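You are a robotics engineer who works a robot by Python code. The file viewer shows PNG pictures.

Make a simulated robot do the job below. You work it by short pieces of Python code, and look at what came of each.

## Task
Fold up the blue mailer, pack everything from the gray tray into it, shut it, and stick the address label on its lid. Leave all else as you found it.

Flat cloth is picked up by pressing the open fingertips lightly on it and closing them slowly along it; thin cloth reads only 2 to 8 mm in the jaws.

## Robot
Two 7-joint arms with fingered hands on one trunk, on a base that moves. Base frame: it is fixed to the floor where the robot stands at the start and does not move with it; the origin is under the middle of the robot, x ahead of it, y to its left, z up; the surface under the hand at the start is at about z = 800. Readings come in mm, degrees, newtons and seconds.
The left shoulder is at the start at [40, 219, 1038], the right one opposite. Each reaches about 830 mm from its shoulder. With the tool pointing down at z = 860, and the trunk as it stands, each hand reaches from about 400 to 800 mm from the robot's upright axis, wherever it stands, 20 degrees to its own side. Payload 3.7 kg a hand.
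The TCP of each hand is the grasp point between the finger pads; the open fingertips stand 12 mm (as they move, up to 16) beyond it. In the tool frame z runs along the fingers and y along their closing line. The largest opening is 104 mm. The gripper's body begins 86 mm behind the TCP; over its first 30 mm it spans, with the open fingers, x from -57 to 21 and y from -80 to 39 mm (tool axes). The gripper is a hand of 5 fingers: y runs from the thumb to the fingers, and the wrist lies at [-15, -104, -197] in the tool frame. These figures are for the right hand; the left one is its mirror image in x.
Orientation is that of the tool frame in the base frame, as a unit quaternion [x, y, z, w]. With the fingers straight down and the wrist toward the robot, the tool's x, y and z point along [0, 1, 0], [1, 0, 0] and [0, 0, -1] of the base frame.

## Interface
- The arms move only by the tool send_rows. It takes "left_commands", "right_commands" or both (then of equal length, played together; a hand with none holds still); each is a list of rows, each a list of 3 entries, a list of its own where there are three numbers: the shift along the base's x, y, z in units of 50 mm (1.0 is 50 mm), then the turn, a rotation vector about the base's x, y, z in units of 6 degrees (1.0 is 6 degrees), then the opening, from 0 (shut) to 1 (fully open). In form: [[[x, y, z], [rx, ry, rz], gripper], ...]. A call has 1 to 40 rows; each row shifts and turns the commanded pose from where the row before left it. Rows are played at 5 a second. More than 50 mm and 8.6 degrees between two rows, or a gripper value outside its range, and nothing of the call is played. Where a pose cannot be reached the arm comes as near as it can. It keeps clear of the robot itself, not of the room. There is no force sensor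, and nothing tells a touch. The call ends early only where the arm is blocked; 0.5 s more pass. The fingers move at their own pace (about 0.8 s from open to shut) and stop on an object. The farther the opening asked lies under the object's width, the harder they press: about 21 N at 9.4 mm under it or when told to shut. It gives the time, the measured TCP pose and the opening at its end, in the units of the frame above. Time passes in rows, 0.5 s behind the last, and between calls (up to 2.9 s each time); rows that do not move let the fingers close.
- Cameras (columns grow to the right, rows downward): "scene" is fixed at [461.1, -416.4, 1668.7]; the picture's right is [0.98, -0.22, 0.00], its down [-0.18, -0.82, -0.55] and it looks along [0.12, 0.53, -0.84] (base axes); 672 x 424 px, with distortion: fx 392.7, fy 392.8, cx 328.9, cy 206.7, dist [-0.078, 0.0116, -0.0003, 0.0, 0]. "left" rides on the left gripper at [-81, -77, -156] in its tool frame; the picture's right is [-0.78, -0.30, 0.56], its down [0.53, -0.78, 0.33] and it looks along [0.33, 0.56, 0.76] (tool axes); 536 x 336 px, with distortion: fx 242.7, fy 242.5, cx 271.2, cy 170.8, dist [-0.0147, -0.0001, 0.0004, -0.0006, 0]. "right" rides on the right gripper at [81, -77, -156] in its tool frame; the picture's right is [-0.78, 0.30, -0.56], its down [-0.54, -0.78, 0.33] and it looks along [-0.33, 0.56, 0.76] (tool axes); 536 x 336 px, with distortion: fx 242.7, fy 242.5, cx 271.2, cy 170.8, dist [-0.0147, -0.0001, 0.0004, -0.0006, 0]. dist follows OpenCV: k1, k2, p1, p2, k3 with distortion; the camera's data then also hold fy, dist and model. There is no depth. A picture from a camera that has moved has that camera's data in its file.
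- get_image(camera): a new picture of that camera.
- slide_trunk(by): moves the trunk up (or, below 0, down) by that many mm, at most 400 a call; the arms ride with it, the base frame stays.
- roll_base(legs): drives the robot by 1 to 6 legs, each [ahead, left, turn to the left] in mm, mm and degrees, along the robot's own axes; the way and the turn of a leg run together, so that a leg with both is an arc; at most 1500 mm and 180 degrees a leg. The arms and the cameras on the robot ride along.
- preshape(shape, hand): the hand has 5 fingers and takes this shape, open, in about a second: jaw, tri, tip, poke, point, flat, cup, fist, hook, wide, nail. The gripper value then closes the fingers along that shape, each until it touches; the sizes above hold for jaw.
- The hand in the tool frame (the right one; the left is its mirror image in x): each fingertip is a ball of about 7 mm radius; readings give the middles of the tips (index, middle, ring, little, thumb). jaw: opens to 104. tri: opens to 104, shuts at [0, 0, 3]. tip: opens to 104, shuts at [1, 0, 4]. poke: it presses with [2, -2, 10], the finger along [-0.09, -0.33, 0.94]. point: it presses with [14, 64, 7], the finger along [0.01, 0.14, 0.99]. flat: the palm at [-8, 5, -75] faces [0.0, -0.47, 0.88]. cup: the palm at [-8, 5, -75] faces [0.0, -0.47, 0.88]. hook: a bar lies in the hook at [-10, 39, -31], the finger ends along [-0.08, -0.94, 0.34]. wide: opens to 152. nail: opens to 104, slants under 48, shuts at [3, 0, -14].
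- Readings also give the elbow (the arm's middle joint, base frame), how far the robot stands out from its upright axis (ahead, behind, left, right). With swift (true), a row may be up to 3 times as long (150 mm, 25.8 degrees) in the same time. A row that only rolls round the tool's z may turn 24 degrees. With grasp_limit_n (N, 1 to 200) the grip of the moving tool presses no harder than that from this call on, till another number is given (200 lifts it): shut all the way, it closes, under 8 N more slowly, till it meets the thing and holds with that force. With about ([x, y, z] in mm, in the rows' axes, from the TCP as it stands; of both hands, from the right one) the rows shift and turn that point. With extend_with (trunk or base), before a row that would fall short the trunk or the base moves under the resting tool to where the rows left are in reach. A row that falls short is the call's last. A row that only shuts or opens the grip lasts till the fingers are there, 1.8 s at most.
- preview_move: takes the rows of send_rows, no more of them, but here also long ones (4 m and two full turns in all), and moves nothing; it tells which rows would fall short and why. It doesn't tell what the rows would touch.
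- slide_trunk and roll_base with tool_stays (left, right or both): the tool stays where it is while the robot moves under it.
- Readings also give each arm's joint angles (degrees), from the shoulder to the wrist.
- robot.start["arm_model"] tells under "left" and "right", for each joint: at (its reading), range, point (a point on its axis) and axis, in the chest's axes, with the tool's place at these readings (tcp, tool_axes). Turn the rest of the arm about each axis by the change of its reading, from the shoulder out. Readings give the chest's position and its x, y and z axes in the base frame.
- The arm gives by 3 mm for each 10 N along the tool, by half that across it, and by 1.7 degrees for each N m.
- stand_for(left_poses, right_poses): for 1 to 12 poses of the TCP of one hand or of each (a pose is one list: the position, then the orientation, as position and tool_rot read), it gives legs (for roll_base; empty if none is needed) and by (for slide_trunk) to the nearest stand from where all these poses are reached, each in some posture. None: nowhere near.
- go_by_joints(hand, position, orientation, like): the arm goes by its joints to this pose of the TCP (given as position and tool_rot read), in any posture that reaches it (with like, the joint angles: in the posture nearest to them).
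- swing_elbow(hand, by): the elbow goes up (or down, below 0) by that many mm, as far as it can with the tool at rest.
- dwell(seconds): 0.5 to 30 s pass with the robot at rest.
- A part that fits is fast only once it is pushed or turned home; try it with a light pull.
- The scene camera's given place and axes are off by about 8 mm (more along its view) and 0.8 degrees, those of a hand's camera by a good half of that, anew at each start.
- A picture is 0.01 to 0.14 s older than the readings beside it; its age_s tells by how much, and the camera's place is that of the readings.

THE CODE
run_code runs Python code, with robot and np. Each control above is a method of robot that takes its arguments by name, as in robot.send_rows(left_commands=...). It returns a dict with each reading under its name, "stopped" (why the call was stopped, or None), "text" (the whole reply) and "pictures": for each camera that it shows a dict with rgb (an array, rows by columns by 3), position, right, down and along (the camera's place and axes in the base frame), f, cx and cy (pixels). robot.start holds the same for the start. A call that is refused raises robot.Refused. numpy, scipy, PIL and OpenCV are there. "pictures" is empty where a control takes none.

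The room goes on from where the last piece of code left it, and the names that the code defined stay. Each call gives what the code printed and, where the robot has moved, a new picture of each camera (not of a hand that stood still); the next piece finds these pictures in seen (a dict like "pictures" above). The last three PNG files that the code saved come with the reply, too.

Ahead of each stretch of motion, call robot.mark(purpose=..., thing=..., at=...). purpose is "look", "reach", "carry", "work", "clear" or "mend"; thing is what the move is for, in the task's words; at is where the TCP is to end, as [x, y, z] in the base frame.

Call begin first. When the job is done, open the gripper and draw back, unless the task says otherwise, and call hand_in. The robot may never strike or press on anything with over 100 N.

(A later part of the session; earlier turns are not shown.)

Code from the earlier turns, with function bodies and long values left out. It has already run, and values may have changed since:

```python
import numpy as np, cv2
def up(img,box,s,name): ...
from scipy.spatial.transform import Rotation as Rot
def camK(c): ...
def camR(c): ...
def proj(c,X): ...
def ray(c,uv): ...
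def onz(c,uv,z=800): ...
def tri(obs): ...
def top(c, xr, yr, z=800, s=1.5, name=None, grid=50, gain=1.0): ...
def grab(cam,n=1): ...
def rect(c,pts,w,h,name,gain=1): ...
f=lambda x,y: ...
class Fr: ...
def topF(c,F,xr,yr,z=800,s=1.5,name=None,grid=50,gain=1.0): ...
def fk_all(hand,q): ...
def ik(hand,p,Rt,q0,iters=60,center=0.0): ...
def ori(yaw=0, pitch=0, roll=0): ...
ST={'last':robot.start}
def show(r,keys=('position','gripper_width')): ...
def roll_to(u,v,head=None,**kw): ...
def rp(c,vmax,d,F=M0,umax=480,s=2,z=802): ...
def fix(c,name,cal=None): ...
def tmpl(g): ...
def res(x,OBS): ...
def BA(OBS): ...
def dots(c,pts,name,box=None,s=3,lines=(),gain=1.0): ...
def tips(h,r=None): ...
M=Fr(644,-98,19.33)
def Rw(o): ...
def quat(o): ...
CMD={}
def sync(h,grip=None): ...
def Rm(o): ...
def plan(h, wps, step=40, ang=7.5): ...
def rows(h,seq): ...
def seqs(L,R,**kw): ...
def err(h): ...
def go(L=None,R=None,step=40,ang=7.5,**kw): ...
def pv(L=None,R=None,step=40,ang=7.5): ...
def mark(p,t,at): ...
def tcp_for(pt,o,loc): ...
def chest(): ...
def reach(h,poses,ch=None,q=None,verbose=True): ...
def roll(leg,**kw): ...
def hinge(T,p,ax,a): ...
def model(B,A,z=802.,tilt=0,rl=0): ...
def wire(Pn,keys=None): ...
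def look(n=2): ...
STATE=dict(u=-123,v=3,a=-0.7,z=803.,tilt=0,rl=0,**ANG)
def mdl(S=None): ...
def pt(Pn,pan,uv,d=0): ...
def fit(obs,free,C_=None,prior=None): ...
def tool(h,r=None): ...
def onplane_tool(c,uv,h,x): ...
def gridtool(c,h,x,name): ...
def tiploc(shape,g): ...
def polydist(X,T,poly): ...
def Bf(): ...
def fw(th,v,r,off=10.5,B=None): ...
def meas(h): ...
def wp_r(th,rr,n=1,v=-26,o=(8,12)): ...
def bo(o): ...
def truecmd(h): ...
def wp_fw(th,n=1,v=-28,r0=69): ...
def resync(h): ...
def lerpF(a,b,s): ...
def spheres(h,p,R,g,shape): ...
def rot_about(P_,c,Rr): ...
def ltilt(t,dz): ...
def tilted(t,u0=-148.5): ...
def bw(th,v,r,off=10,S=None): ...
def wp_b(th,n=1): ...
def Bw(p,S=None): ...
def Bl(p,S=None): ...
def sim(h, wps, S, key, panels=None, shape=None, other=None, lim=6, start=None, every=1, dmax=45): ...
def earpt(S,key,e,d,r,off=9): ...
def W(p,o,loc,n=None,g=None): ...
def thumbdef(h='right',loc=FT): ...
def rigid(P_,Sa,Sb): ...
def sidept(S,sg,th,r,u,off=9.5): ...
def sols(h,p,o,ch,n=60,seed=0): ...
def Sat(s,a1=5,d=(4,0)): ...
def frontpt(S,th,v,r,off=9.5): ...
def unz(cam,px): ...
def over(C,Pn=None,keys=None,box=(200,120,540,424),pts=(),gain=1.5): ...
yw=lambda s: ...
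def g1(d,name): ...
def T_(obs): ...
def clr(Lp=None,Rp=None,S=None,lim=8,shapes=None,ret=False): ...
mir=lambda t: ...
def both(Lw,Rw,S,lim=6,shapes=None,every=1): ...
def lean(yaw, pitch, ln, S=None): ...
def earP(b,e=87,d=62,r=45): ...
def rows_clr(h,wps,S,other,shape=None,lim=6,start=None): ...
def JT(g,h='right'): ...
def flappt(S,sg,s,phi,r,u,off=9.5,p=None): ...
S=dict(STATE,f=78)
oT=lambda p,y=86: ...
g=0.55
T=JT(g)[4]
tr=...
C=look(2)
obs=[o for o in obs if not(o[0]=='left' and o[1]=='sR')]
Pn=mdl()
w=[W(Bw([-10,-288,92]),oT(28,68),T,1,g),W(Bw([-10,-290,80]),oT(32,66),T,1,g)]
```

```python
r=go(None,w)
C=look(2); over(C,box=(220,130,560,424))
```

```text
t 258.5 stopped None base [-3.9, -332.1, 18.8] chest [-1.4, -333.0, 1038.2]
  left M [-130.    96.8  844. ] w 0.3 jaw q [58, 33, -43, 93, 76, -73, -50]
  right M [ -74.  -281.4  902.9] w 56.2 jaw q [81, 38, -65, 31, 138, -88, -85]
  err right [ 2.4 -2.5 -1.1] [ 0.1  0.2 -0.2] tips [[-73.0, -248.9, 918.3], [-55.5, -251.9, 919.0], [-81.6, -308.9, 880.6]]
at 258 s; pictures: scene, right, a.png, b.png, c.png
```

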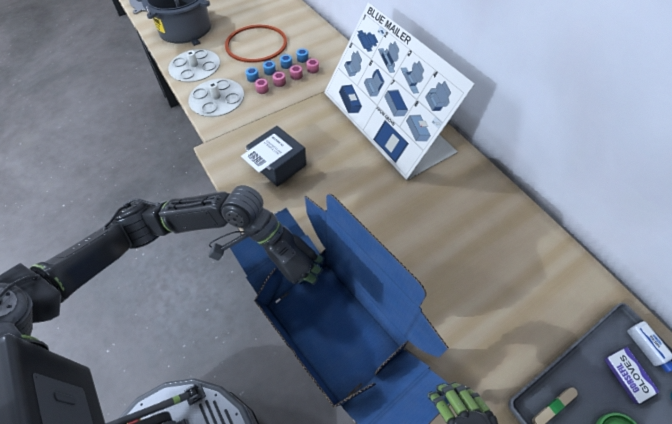

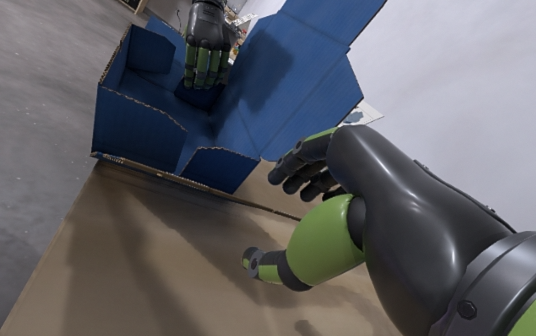

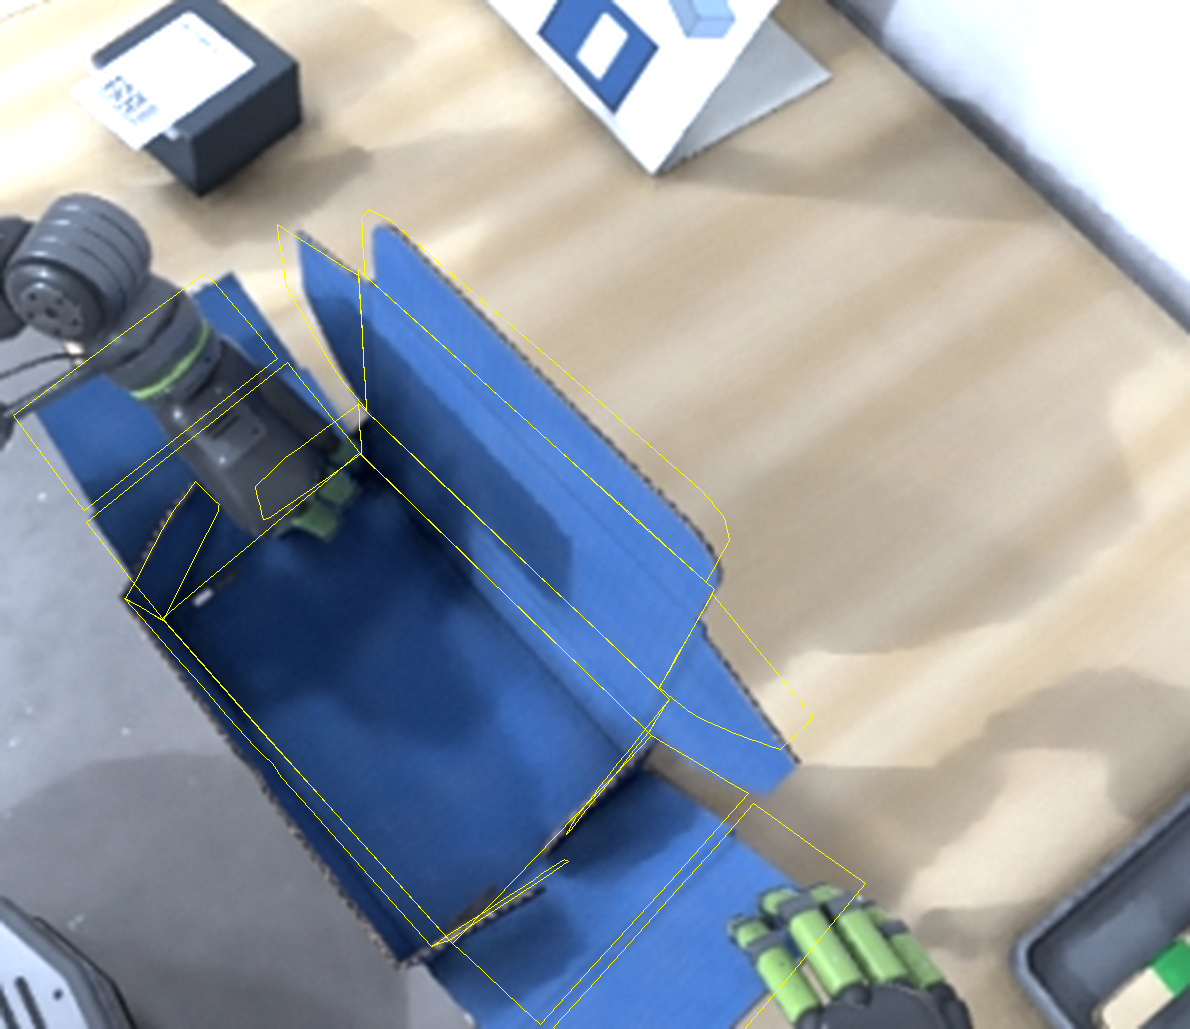

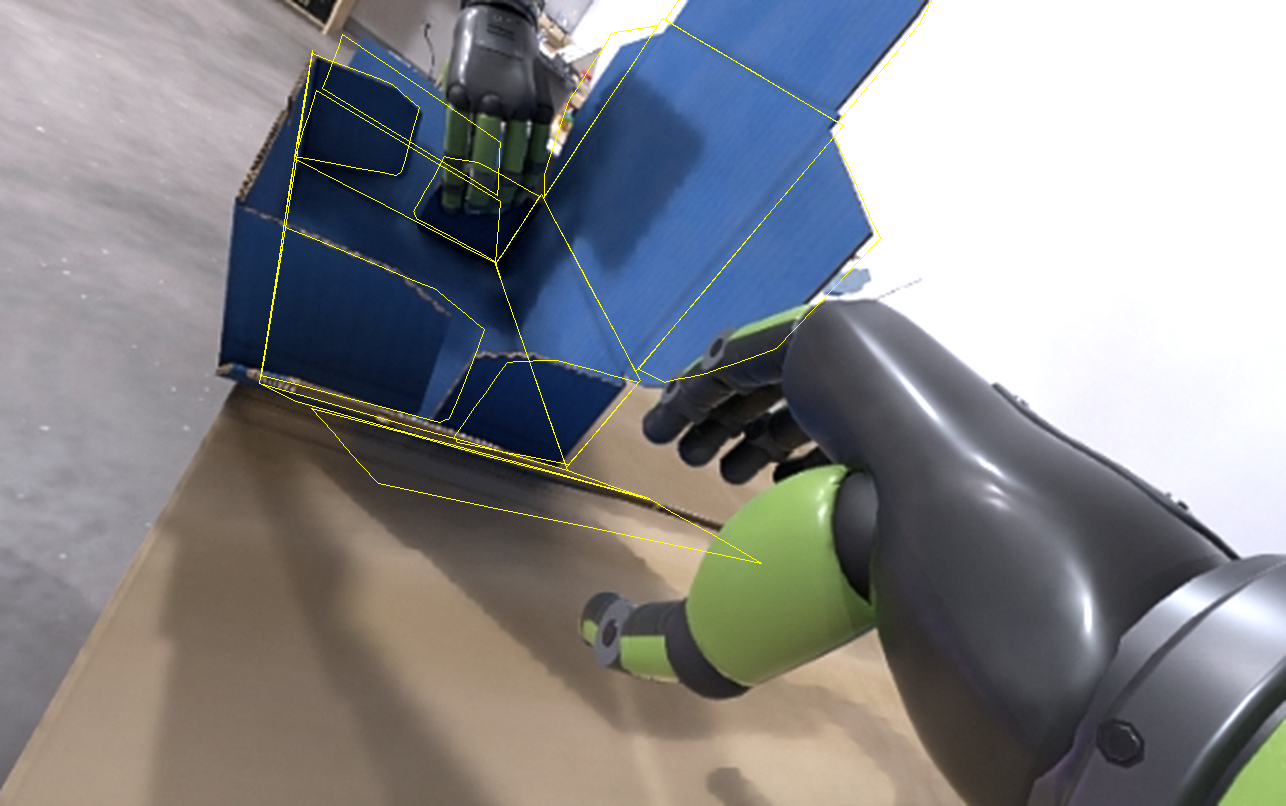

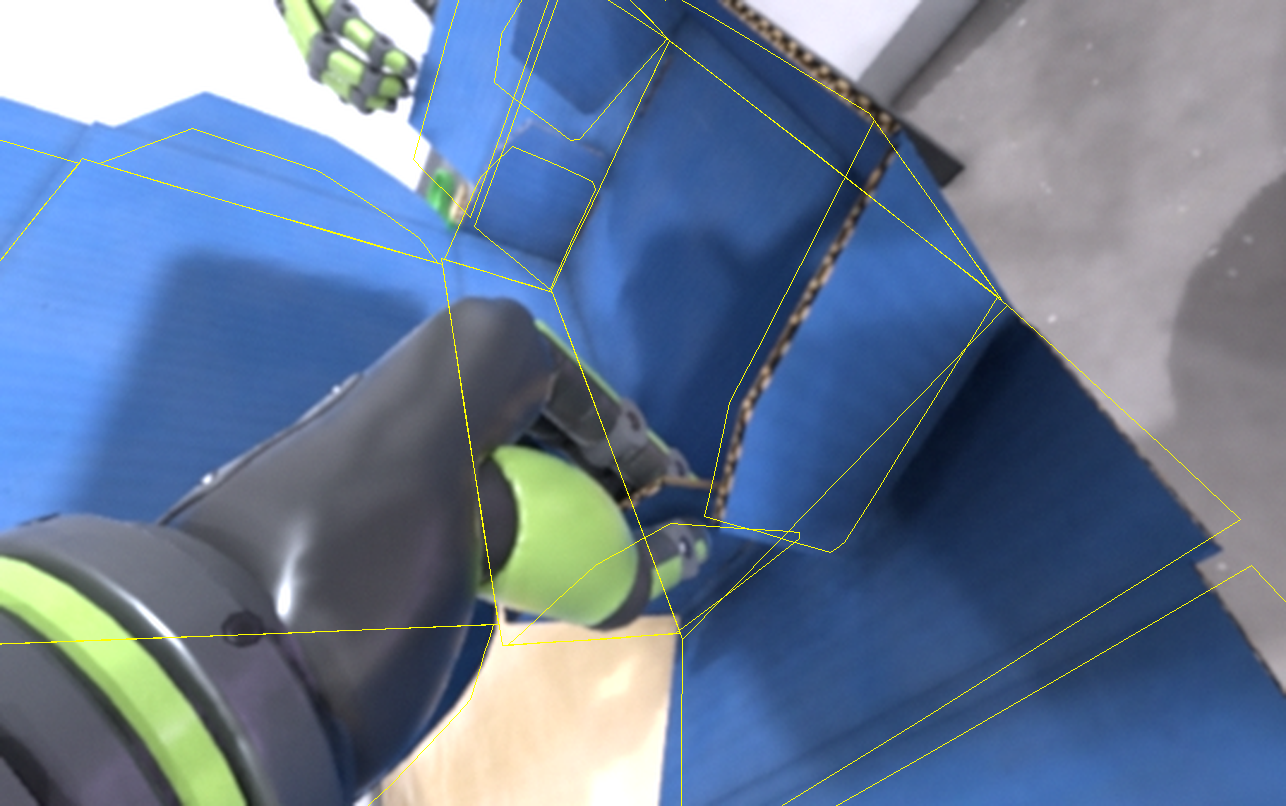

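```python
obs=[('right','iR',(-80,-292.7),(222,374)),('right','iR',((-80,-292.7),(80,-292.7)),(700,521)),('right','f',(-163,129),(313,56)),('right','f',(-163,-129),(238,203)),
('right','eFR',(-146,-210),(450,315)),('right','eBR',(146,-210),(478,356)),('right','dR',(300,-189.6),(873,233)),('right','dR',(324,-121),(830,135)),('right','base',(85.5,-131.5),(563,462)),('right','b',(163,-129),(625,381)),
('left','sL',(-85.5,210),(1222,549)),('left','dR',(300,-189.6),(205,92)),('left','dR',(236,-189.6),(333,138)),('left','sR',(85.5,-210),(409,123)),
('scene','dL',(300,189.6),(298,231)),('scene','dR',(300,-189.6),(800,763)),('scene','dR',(324,-121),(703,625)),('scene','f',(-163,129),(125,597)),('scene','f',(-163,-129),(400,965)),
('scene','iL',(80,292.7),(232,272)),('scene','eFR',(-146,-210),(543,887)),('scene','eBR',(146,-210),(548,850))]
obs=[o if not(o[0]=='left' and o[1]=='sR') else ('left','iR',(80,-292.7),o[3]) for o in obs]
fit(obs,['u','v','a','f','b','eFR','eBR','sL','sR','iR'])
over(C,box=(220,130,560,424)); print(Bl(M.l(tips('right'))).round(1), err('left'))
Pn=mdl(); print(Bl(Pn['iR']).round(1))
```

```text
{'u': -138.8, 'v': -27.2, 'a': 7.0, 'f': 79.0, 'b': 89.9, 'eFR': 78.6, 'eBR': 83.3, 'sL': 24.1, 'sR': 56.9, 'iR': -35.9} res [17.3  0.1  2.9  4.   2.2  0.6  2.8  3.7  9.3  0.7  0.1  3.4  4.1  1.3
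  1.5  1.4  2.1  1.7  0.9  1.7  1.   4.3]
[[  38.  -228.   115.8]
 [  55.1 -233.2  116.5]
 [  69.7 -241.3  119.9]
 [  82.8 -250.3  130.8]
 [  22.1 -286.6   78.1]] (array([ 2.3, -1.2,  3.2]), array([ 0.2, -0.1,  0. ]))
[[ -82.  -179.5   69.8]
 [  82.  -179.5   69.8]
 [  80.  -250.6   97.1]
 [ -80.  -250.6   97.1]]
at 258 s; pictures: a.png, b.png, c.png
```

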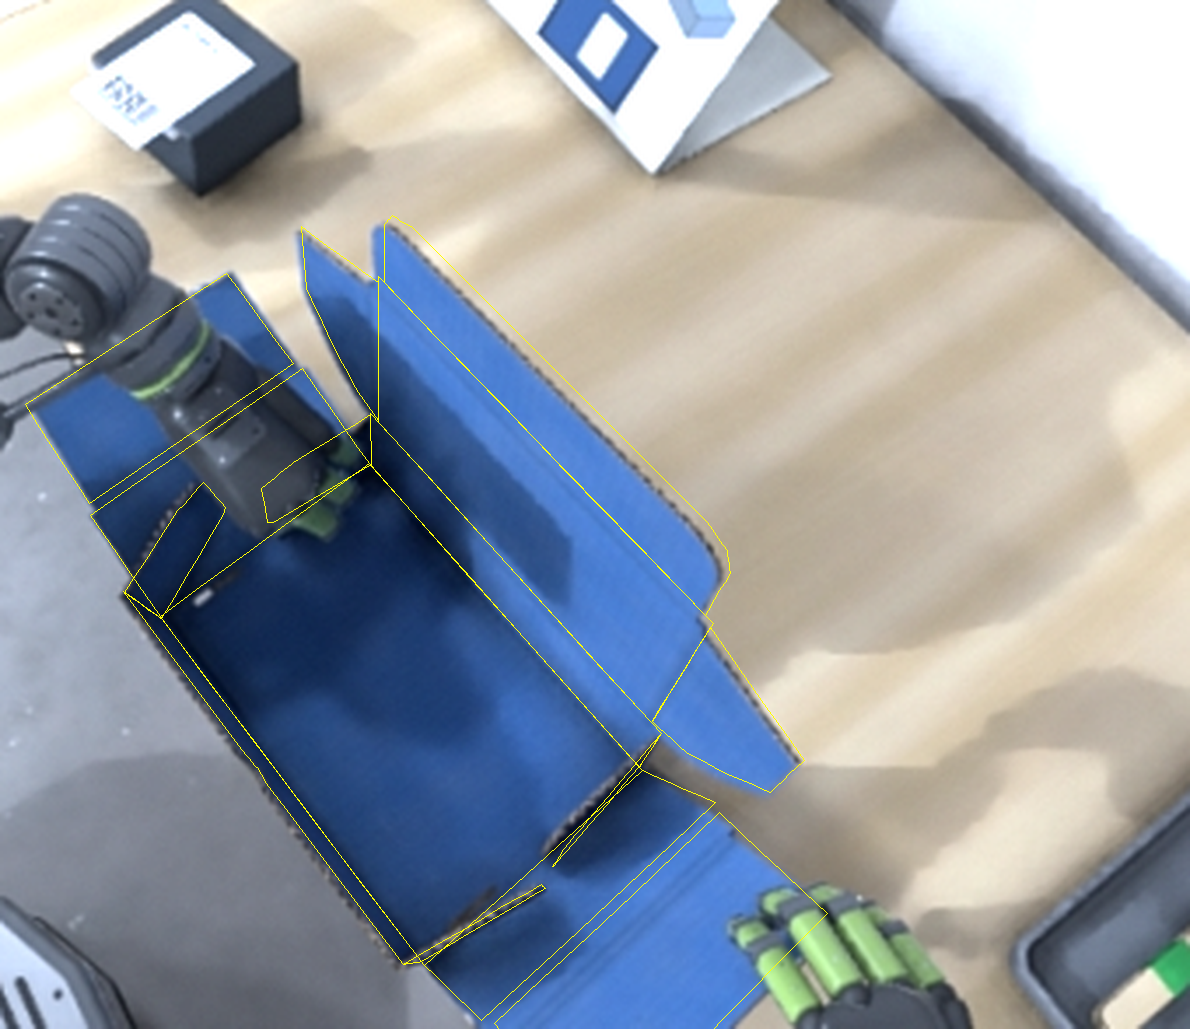

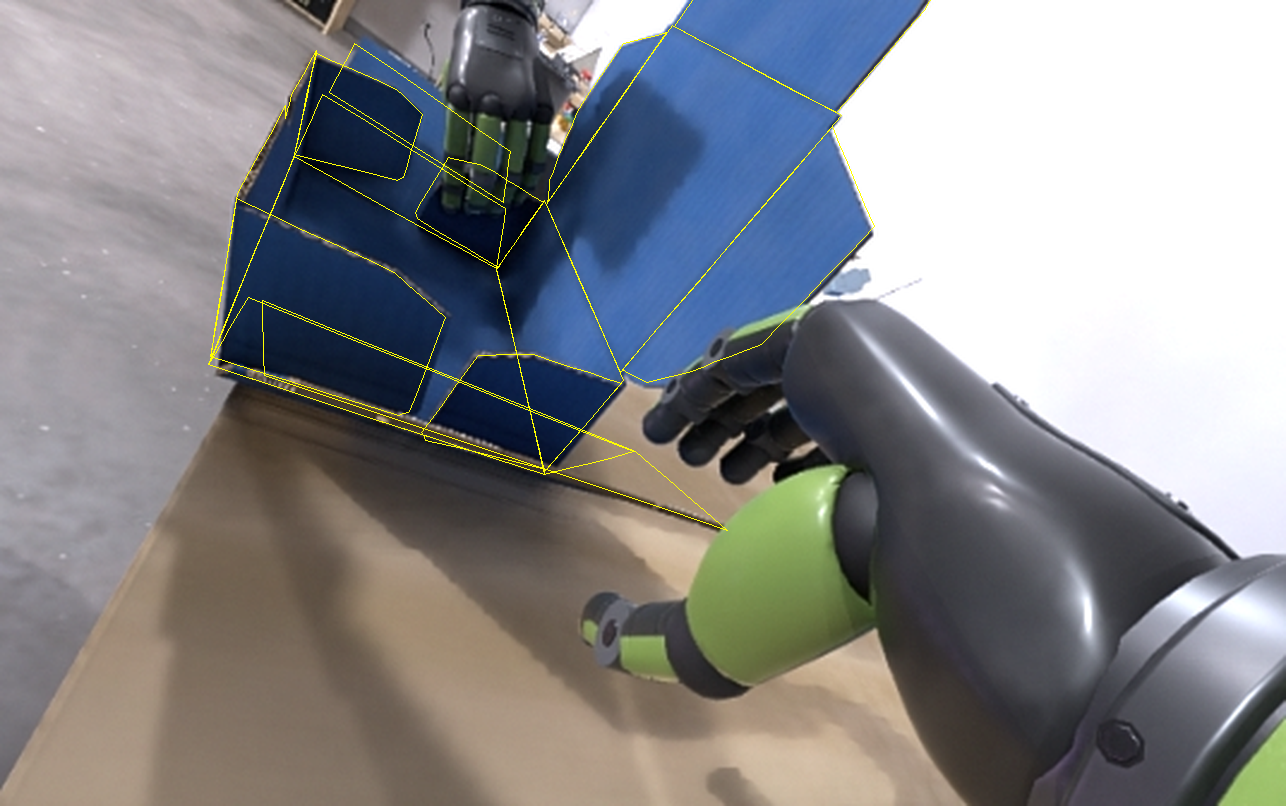

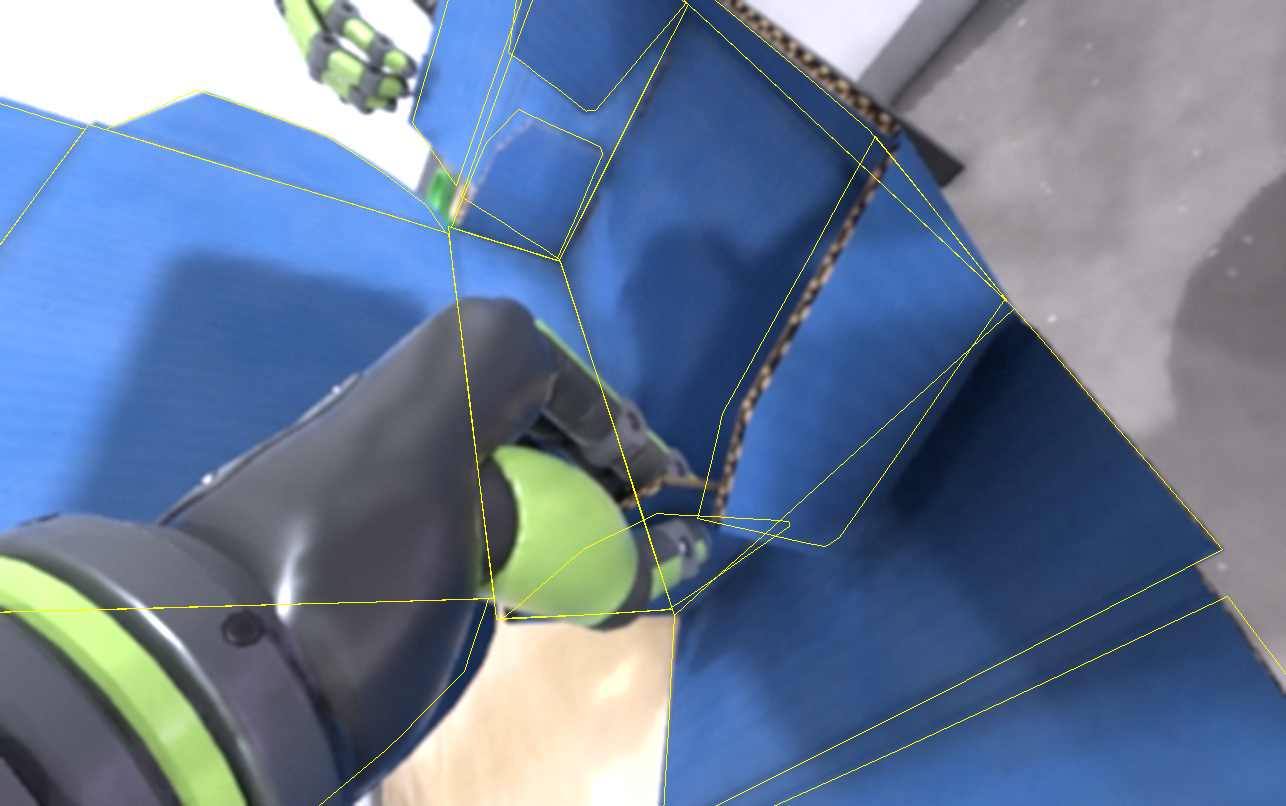

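```python
STATE.update(iR=0,sR=40)
obs2=[('right','iR',((-80,-292.7),(80,-292.7)),(700,521)),('right','iR',((-80,-292.7),(80,-292.7)),(320,398)),('left','iR',(80,-292.7),(409,123)),('scene','sR',(85.5,-210),(733,832))]
fit(obs2,['sR','iR'])
print(Bl(mdl()['iR']).round(1))
a=STATE['a']; S=dict(STATE)
pu=[W(flappt(S,-1,40,0,64,-2,20),oT(34,72),T,1,g)]+[W(flappt(S,-1,s,ph,r,-5),oT(p,y),T,1,g) for s,ph,r,p,y in ((46,0,62,32,76),(55,1,60,27,79),(64,3,57,21,82),(73,5,54,14,84),(82,9,52,7,84),(89,16,52,2,84),(90,30,52,0,84),(90,45,52,0,84),(90,60,52,0,84),(90,75,52,0,84))]
sim('right',pu[:6],S,'sR',['sR','iR'],other=meas('left'),lim=25)
pv(None,pu)
```

```text
{'sR': 40.2, 'iR': -2.7} res [0.8 0.2 3.  0.4]
[[ -82.  -196.5   54.7]
 [  82.  -196.5   54.7]
 [  80.  -257.   101.1]
 [ -80.  -257.   101.1]]
0 sR 40 iR thumb d5 [-5, -296, -16] | 
1 sR 48 iR thumb d1 [-8, -293, -13] | 
2 sR 57 iR thumb d0 [-5, -277, -11] | 
3 sR 67 iR thumb d1 [-5, -274, -11] | 
4 sR 77 iR thumb d1 [-5, -271, -12] | 
5 sR 87 iR thumb d0 [-5, -269, -11] | 
11 every row is in reach
right fingertips at the last pose, as now bent (base frame): [[522.0, -178.0, 907.0], [538.0, -171.0, 907.0], [554.0, -165.0, 911.0], [567.0, -158.0, 923.0], [552.0, -243.0, 908.0]]
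at 258 s; pictures: scene
```

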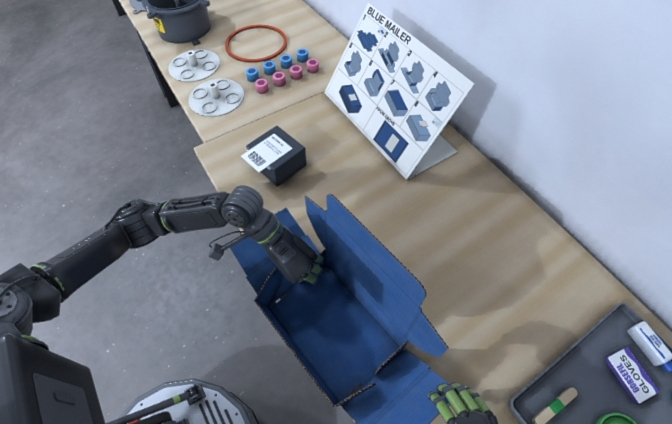

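```python
mark('work','blue mailer (right side wall)',pu[6][0])
r=go(None,pu[:7])
C=look(2); S1=dict(STATE,sR=89,iR=16,eFR=90,eBR=90); over(C,mdl(S1),box=(220,130,560,424))
```

```text
t 260.4 stopped None base [-3.8, -332.2, 18.8] chest [-2.9, -333.8, 1034.2]
  left M [-127.8  100.   847.5] w 0.6 jaw q [59, 34, -43, 93, 76, -74, -50]
  right M [-129.7 -125.   949.4] w 60.9 jaw q [96, 29, -80, 61, 121, -83, -57]
  err right [-1.  -6.9  5.5] [ 0.4 -0.4 -0.3] tips [[-136.5, -89.8, 946.9], [-118.7, -88.4, 947.2], [-130.5, -168.9, 944.9]]
at 260 s; pictures: scene, right, left, a.png, b.png, c.png
```

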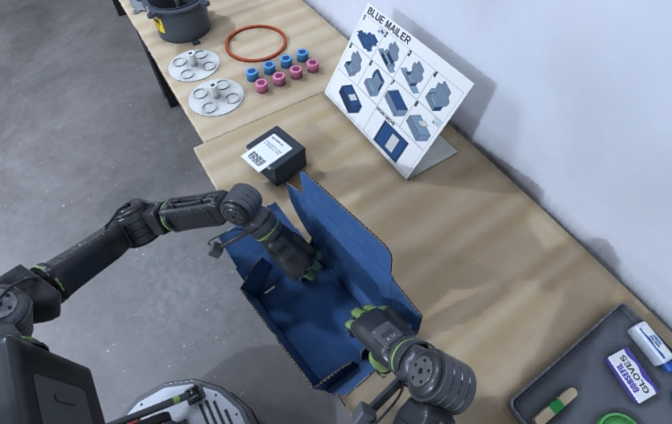

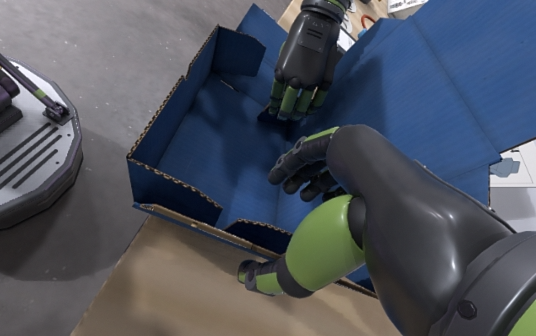

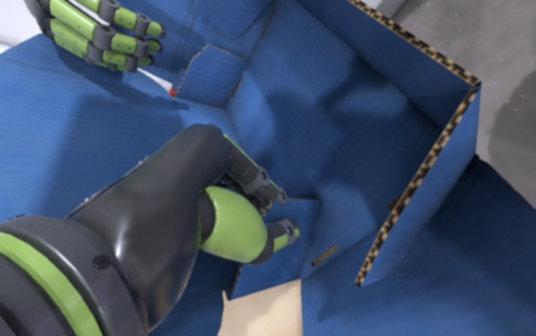

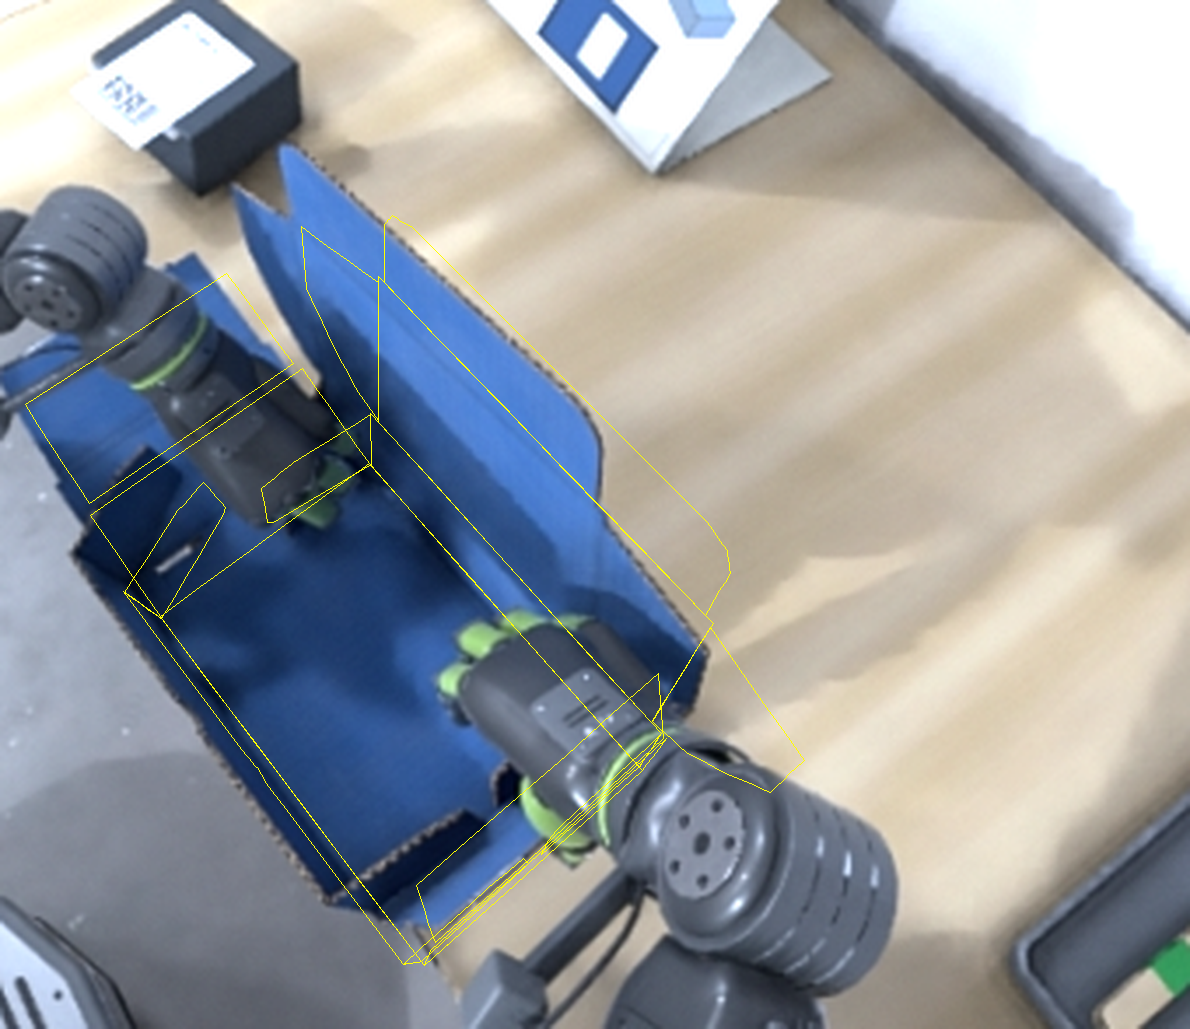

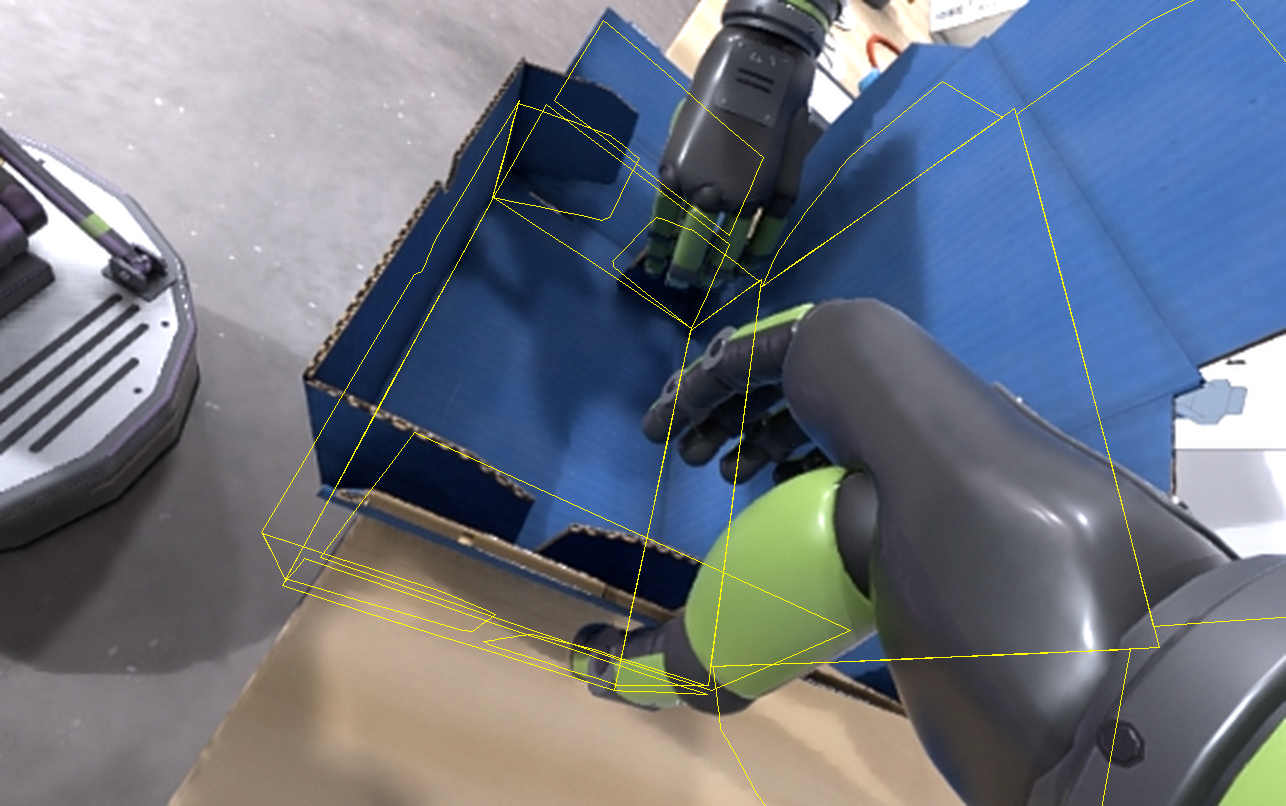

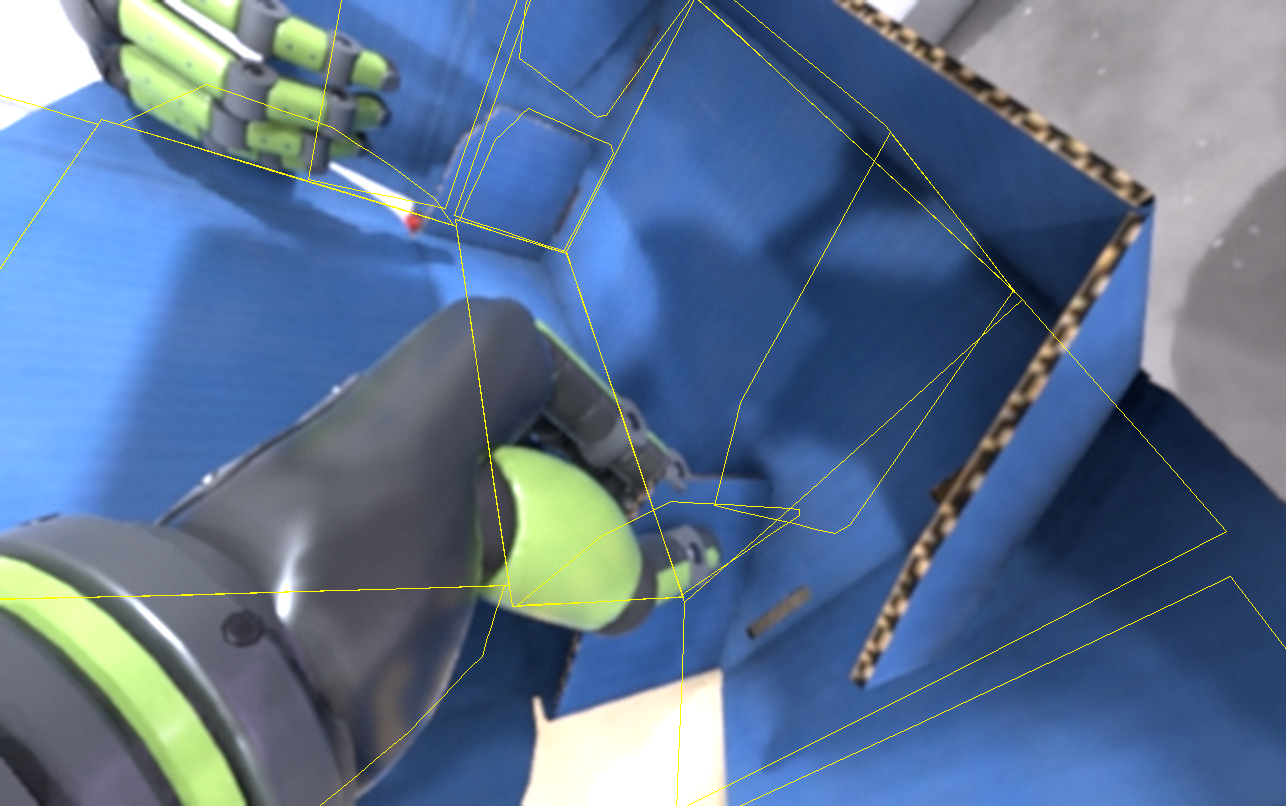

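```python
print(err('left'),err('right'))
r=robot.get_image(camera='scene'); 
obs=[('right','iR',((-80,-292.7),(80,-292.7)),(340,497)),('right','iR',((-80,-292.7),(80,-292.7)),(860,695)),('right','f',(-163,129),(523,61)),('right','f',(-163,-129),(305,377)),
('right','f',(-163,11),(454,160)),('right','f',(-163,-11),(437,184)),('right','base',(-85.5,-131.5),(323,484)),
('right','eFR',(-146,-210),(533,495)),('right','eBR',(146,-210),(572,527)),('right','dR',(324,-121),(1173,400)),('right','lid',(330,-121),(1203,380)),('right','iL',(-80,292.7),(608,9)),('right','dL',(300,189.6),(912,43)),
('left','f',(-163,129),(1155,198)),('left','eFL',(-146,210),(858,683)),('left','base',(85.5,131.5),(722,670)),('left','b',(163,129),(548,719)),('left','base',(-85.5,131.5),(1142,372)),('left','base',(85.5,-131.5),(545,262)),
('scene','dL',(300,189.6),(233,183)),('scene','dR',(300,-189.6),(708,652)),('scene','dR',(324,-121),(602,515)),('scene','f',(-163,129),(72,552)),('scene','f',(-163,-129),(327,900)),
('scene','iL',(80,292.7),(193,254)),('scene','eFR',(-146,-210),(463,812))]
STATE.update(v=5,sR=72,iR=0)
fit(obs,['u','v','a','z','tilt','rl','f','b','eFR','eBR','eFL','sL','sR','lid'])
over(C,box=(200,120,540,424)); print(Bl(M.l(tips('right'))).round(1)); print(Bl(M.l(tips('left'))).round(1))
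Pn=mdl(); print(Bl(Pn['iR']).round(1)); print(Bl(Pn['base']).round(1))
```

```text
(array([4.5, 2. , 6.7]), array([ 0.5, -0.6,  0.6])) (array([-1. , -6.9,  5.5]), array([ 0.4, -0.4, -0.3]))
{'u': -147.8, 'v': 5.4, 'a': 7.0, 'z': 815.3, 'tilt': 0.2, 'rl': -6.9, 'f': 74.0, 'b': 91.5, 'eFR': 83.3, 'eBR': 88.0, 'eFL': 66.7, 'sL': 27.4, 'sR': 67.5, 'lid': -2.1} res [0.3 0.5 2.4 1.6 2.5 2.3 3.2 0.5 0.1 3.  1.7 3.1 1.1 5.5 0.7 1.2 0.4 1.4
 2.8 0.5 2.1 2.6 0.9 1.2 0.5 1.3]
[[  -0.4  -95.8  144.4]
 [  17.4  -96.6  144.7]
 [  33.7  -99.   149.1]
 [  49.1  -98.6  160.7]
 [  -4.1 -175.1  142.4]]
[[ 27.4  90.4  39. ]
 [ 42.1  89.5  47.9]
 [ 56.2  90.2  56.1]
 [ 65.5  89.9  72.7]
 [ 30.7 106.   40.5]]
[[ -82.3 -153.3  110.3]
 [  81.7 -153.2  110.9]
 [  79.4 -173.6  184.4]
 [ -80.6 -173.7  183.7]]
[[ -85.5 -130.6   28.4]
 [ -85.5  130.5   -3.5]
 [  85.5  130.6   -2.8]
 [  85.5 -130.5   29.1]]
at 260 s; pictures: a.png, b.png, c.png
```

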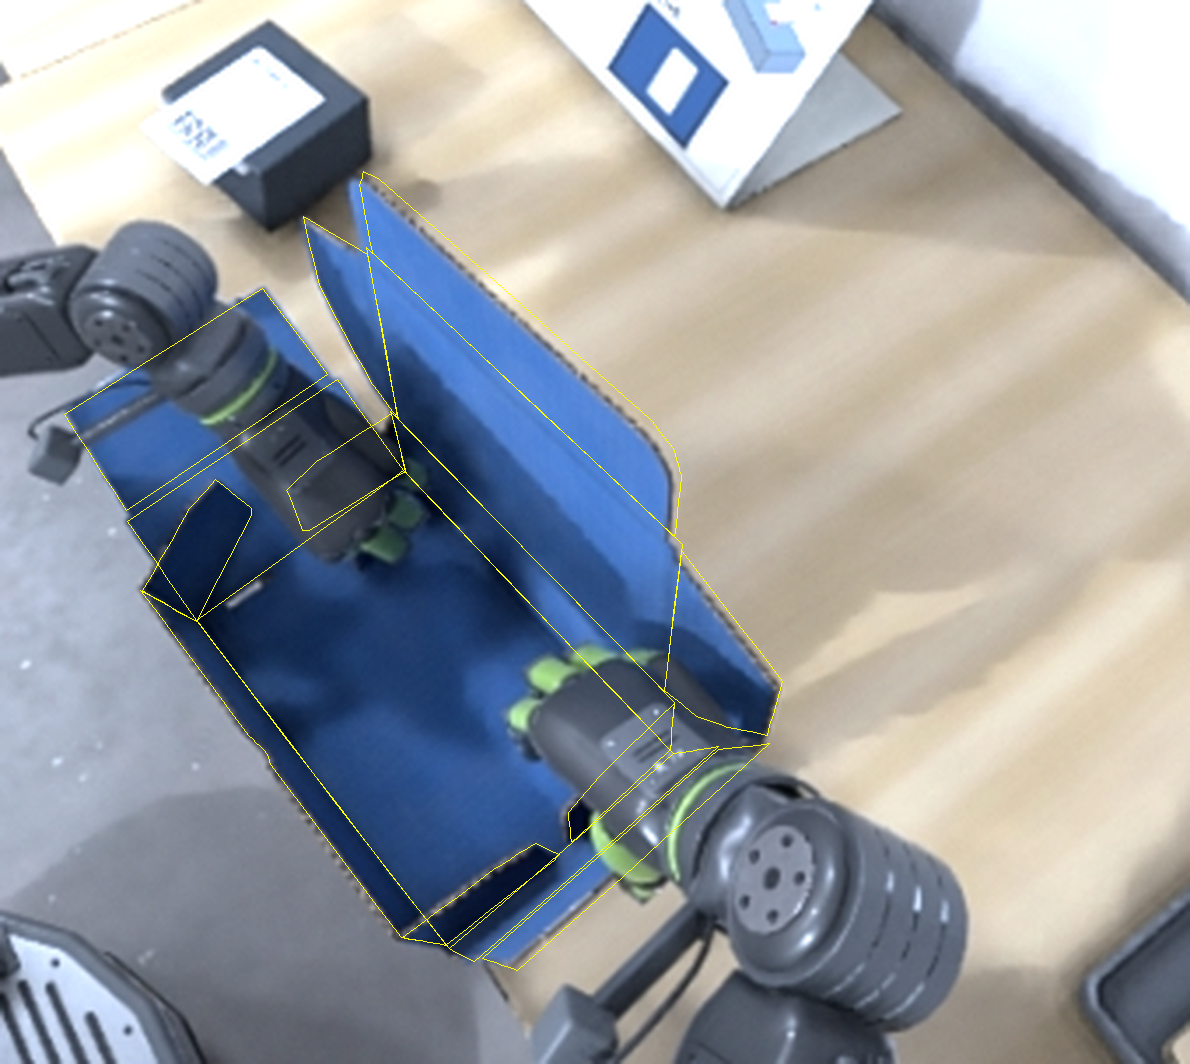

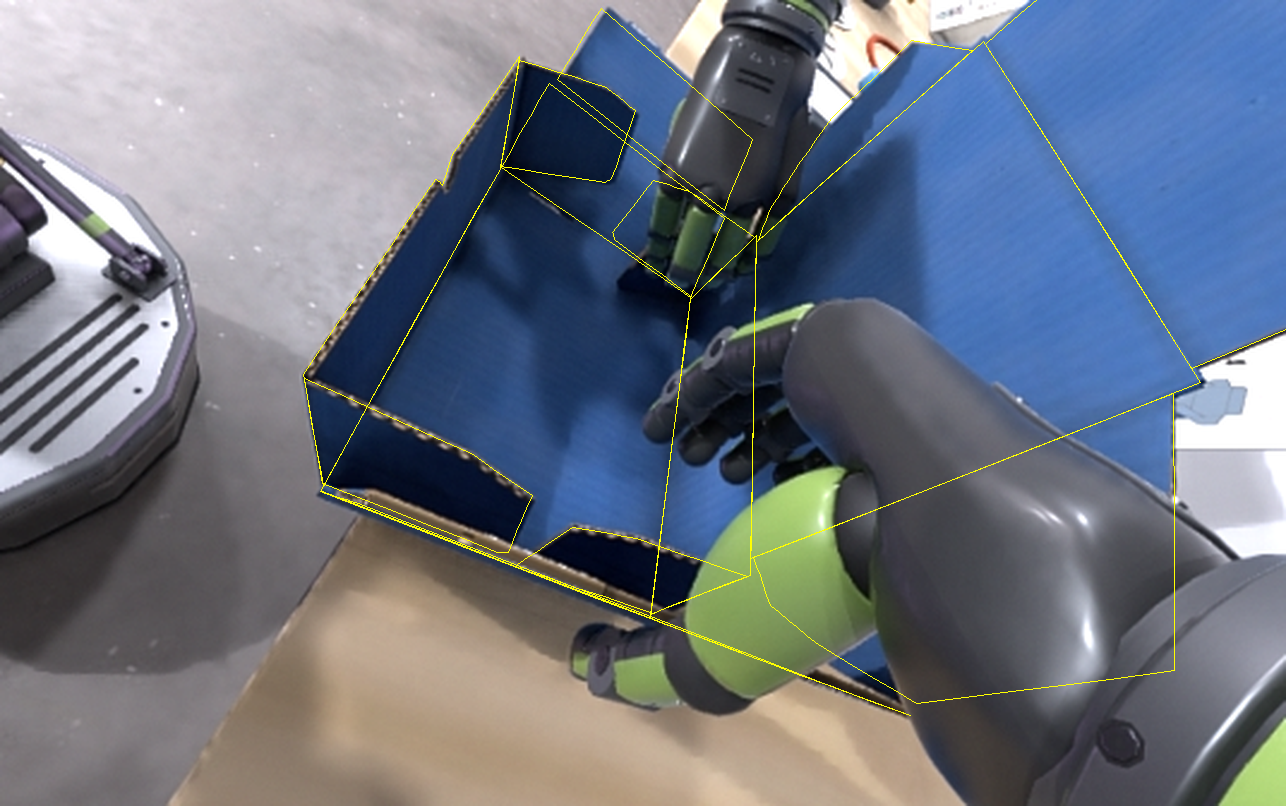

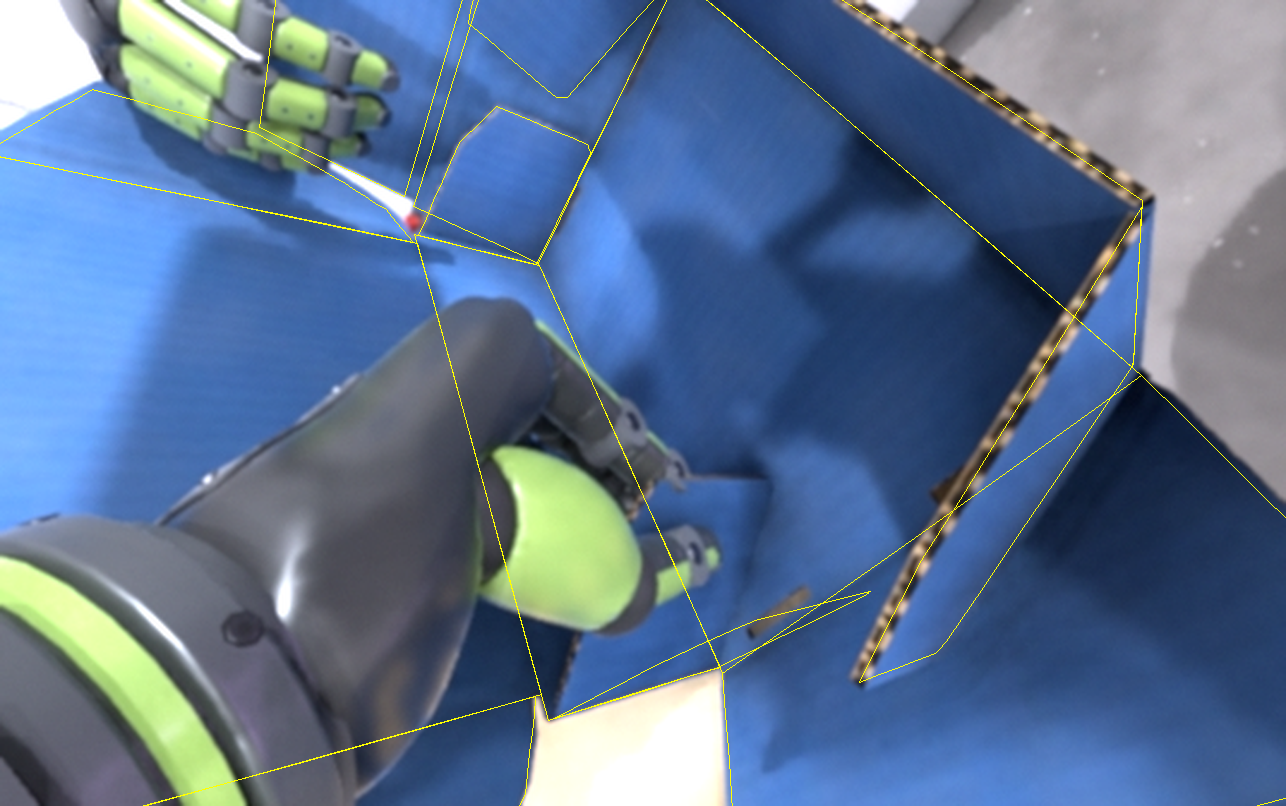

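```python
q=robot.get_image(camera='right'); print(q.keys()); print(q['text'][:1500])
for h in ('left','right'):
    c=C[h]; p,R,_=meas(h); loc=np.array([81 if h=='right' else -81,-77,-156.])
    print(h,M.l(c['position'])-(p+R@loc), truecmd(h)-CMD[h][0])
```

```text
dict_keys(['stopped', 'text', 'taken', 'pictures'])
taken
left [-2.24094842  4.81326416  6.61102508] [ 0.41216847 -0.46624    -0.25642024]
right [ 0.49540557 -0.26575463 -2.24794389] [-0.15873978  0.04022565 -0.16475111]
at 260 s; pictures: scene
```

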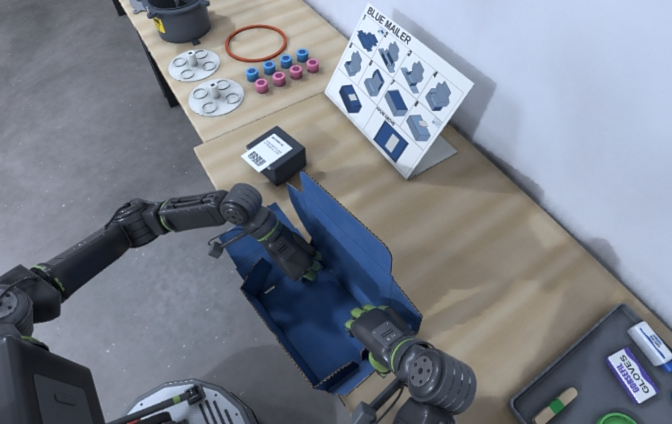

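```python
def now(h):
    c=robot.get_image(camera=h)['pictures'][h]
    sx=1 if h=='right' else -1
    ax=np.array([[-0.78,0.30*sx,-0.56*sx],[-0.54*sx,-0.78,0.33],[-0.33*sx,0.56,0.76]])
    return c
for h in ('left','right'):
    c=now(h); p,R,_=meas(h); loc=np.array([81 if h=='right' else -81,-77,-156.])
    print(h,(M.l(c['position'])-(p+R@loc)).round(1),(M.l(c['position'])-(CMD[h][0]+CMD[h][1]@loc)).round(1))
print(ST['last']['text'][:2500])
```

```text
left [0.8 1.  0.8] [3.5 0.8 6.8]
right [ 0.1 -0.4 -0.9] [-2.4 -7.8  3.5]
time_s: 260.4
left_position: [490.3, -45.9, 847.5]
left_tool_rot: [0.959, 0.203, 0.196, -0.02]
left_gripper_width: 0.6
left_shape: jaw
left_fingertips: [[-6.0, 1.1, 4.1], [11.0, 1.6, 1.5], [27.1, 0.5, -0.7], [42.1, 1.0, -12.4], [-2.9, -14.6, 3.0]]
left_joint angles: [59.0, 33.6, -43.1, 92.7, 75.8, -74.1, -49.5]
left_elbow: [139.5, 122.3, 908.2]
right_position: [563.0, -258.9, 949.4]
right_tool_rot: [-0.174, 0.984, 0.021, 0.0]
right_gripper_width: 60.9
right_shape: jaw
right_fingertips: [[6.4, 35.2, 3.9], [-11.4, 36.4, 3.8], [-27.9, 36.0, -0.5], [-43.2, 38.5, -11.9], [1.4, -44.0, 2.7]]
right_joint angles: [96.3, 29.3, -79.6, 60.8, 121.3, -82.9, -57.2]
right_elbow: [416.5, -565.4, 1070.4]
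right joints allow a turn about the tool's z of: [200.0, -40.0]
trunk travel left (down, up): [-274.0, 198.0]
robot x, y, heading: [-3.8, -332.2, 18.8]
stands out: [627.0, 411.0, 461.0, 430.0]
chest position: [-2.9, -333.8, 1034.2]
chest axes: [[0.9456, 0.3253, -0.0003], [-0.3253, 0.9456, 0.0015], [0.0007, -0.0013, 1.0]]
at 260 s; pictures: none, as the robot has not moved
```

```python
S0=dict(STATE); a=STATE['a']
p,R,gg=meas('right')
piv=Bw([0,131,0]); ax=Rot.from_euler('z',a,degrees=True).apply([1,0,0]); Q=Rot.from_rotvec(ax*np.radians(7)).as_matrix()
p2=piv+Q@(p-piv)+Rot.from_euler('z',a,degrees=True).apply([0,-14,0]); R2=Q@CMD['right'][1]
print(Bl(p),Bl(p2),Bl(p2+R2@T))
pl=CMD['left'][0]+[3.5,0,7.5]
Rw=[(p2,R2,g,4)]; Lw=[(None,None,None,1),(pl,None,None,3)]
pv(Lw,Rw)
mark('mend','blue mailer (free the right flap)',p2)
r=go(Lw,Rw)
STATE.update(z=802.5,tilt=0,rl=0,b=87,lid=0)
C=look(2); over(C,box=(200,120,540,424))
```

```text
[   2.06739345 -131.63569082  146.9       ] [   2.06739345 -161.58065075  113.79779048] [  -1.72849484 -197.15029563  105.67657782]
4 every row is in reach
left fingertips at the last pose, as now bent (base frame): [[488.0, -51.0, 842.0], [501.0, -46.0, 851.0], [514.0, -39.0, 859.0], [522.0, -35.0, 876.0], [483.0, -35.0, 843.0]]
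right fingertips at the last pose, as now bent (base frame): [[558.0, -255.0, 918.0], [574.0, -248.0, 918.0], [590.0, -242.0, 921.0], [604.0, -237.0, 933.0], [590.0, -326.0, 907.0]]
t 261.7 stopped None base [-3.9, -332.1, 18.8] chest [-2.0, -331.2, 1033.0]
  left M [-124.9   99.1  846.3] w 0.1 jaw q [60, 33, -43, 92, 76, -75, -50]
  right M [-124.6 -155.6  916.6] w 52.0 jaw q [91, 34, -79, 60, 126, -82, -65]
  err left [ 3.9  1.1 -2. ] [0.5 0.  0.2] tips [[-127.8, 95.5, 840.8], [-114.1, 98.4, 849.1], [-126.4, 110.8, 843.2]]
  err right [ 1.4 -0.9  0.3] [-0.4 -0.2 -0.2] tips [[-131.6, -120.3, 918.1], [-113.8, -118.9, 918.2], [-124.7, -185.5, 909.5]]
at 262 s; pictures: scene, right, a.png, b.png, c.png
```

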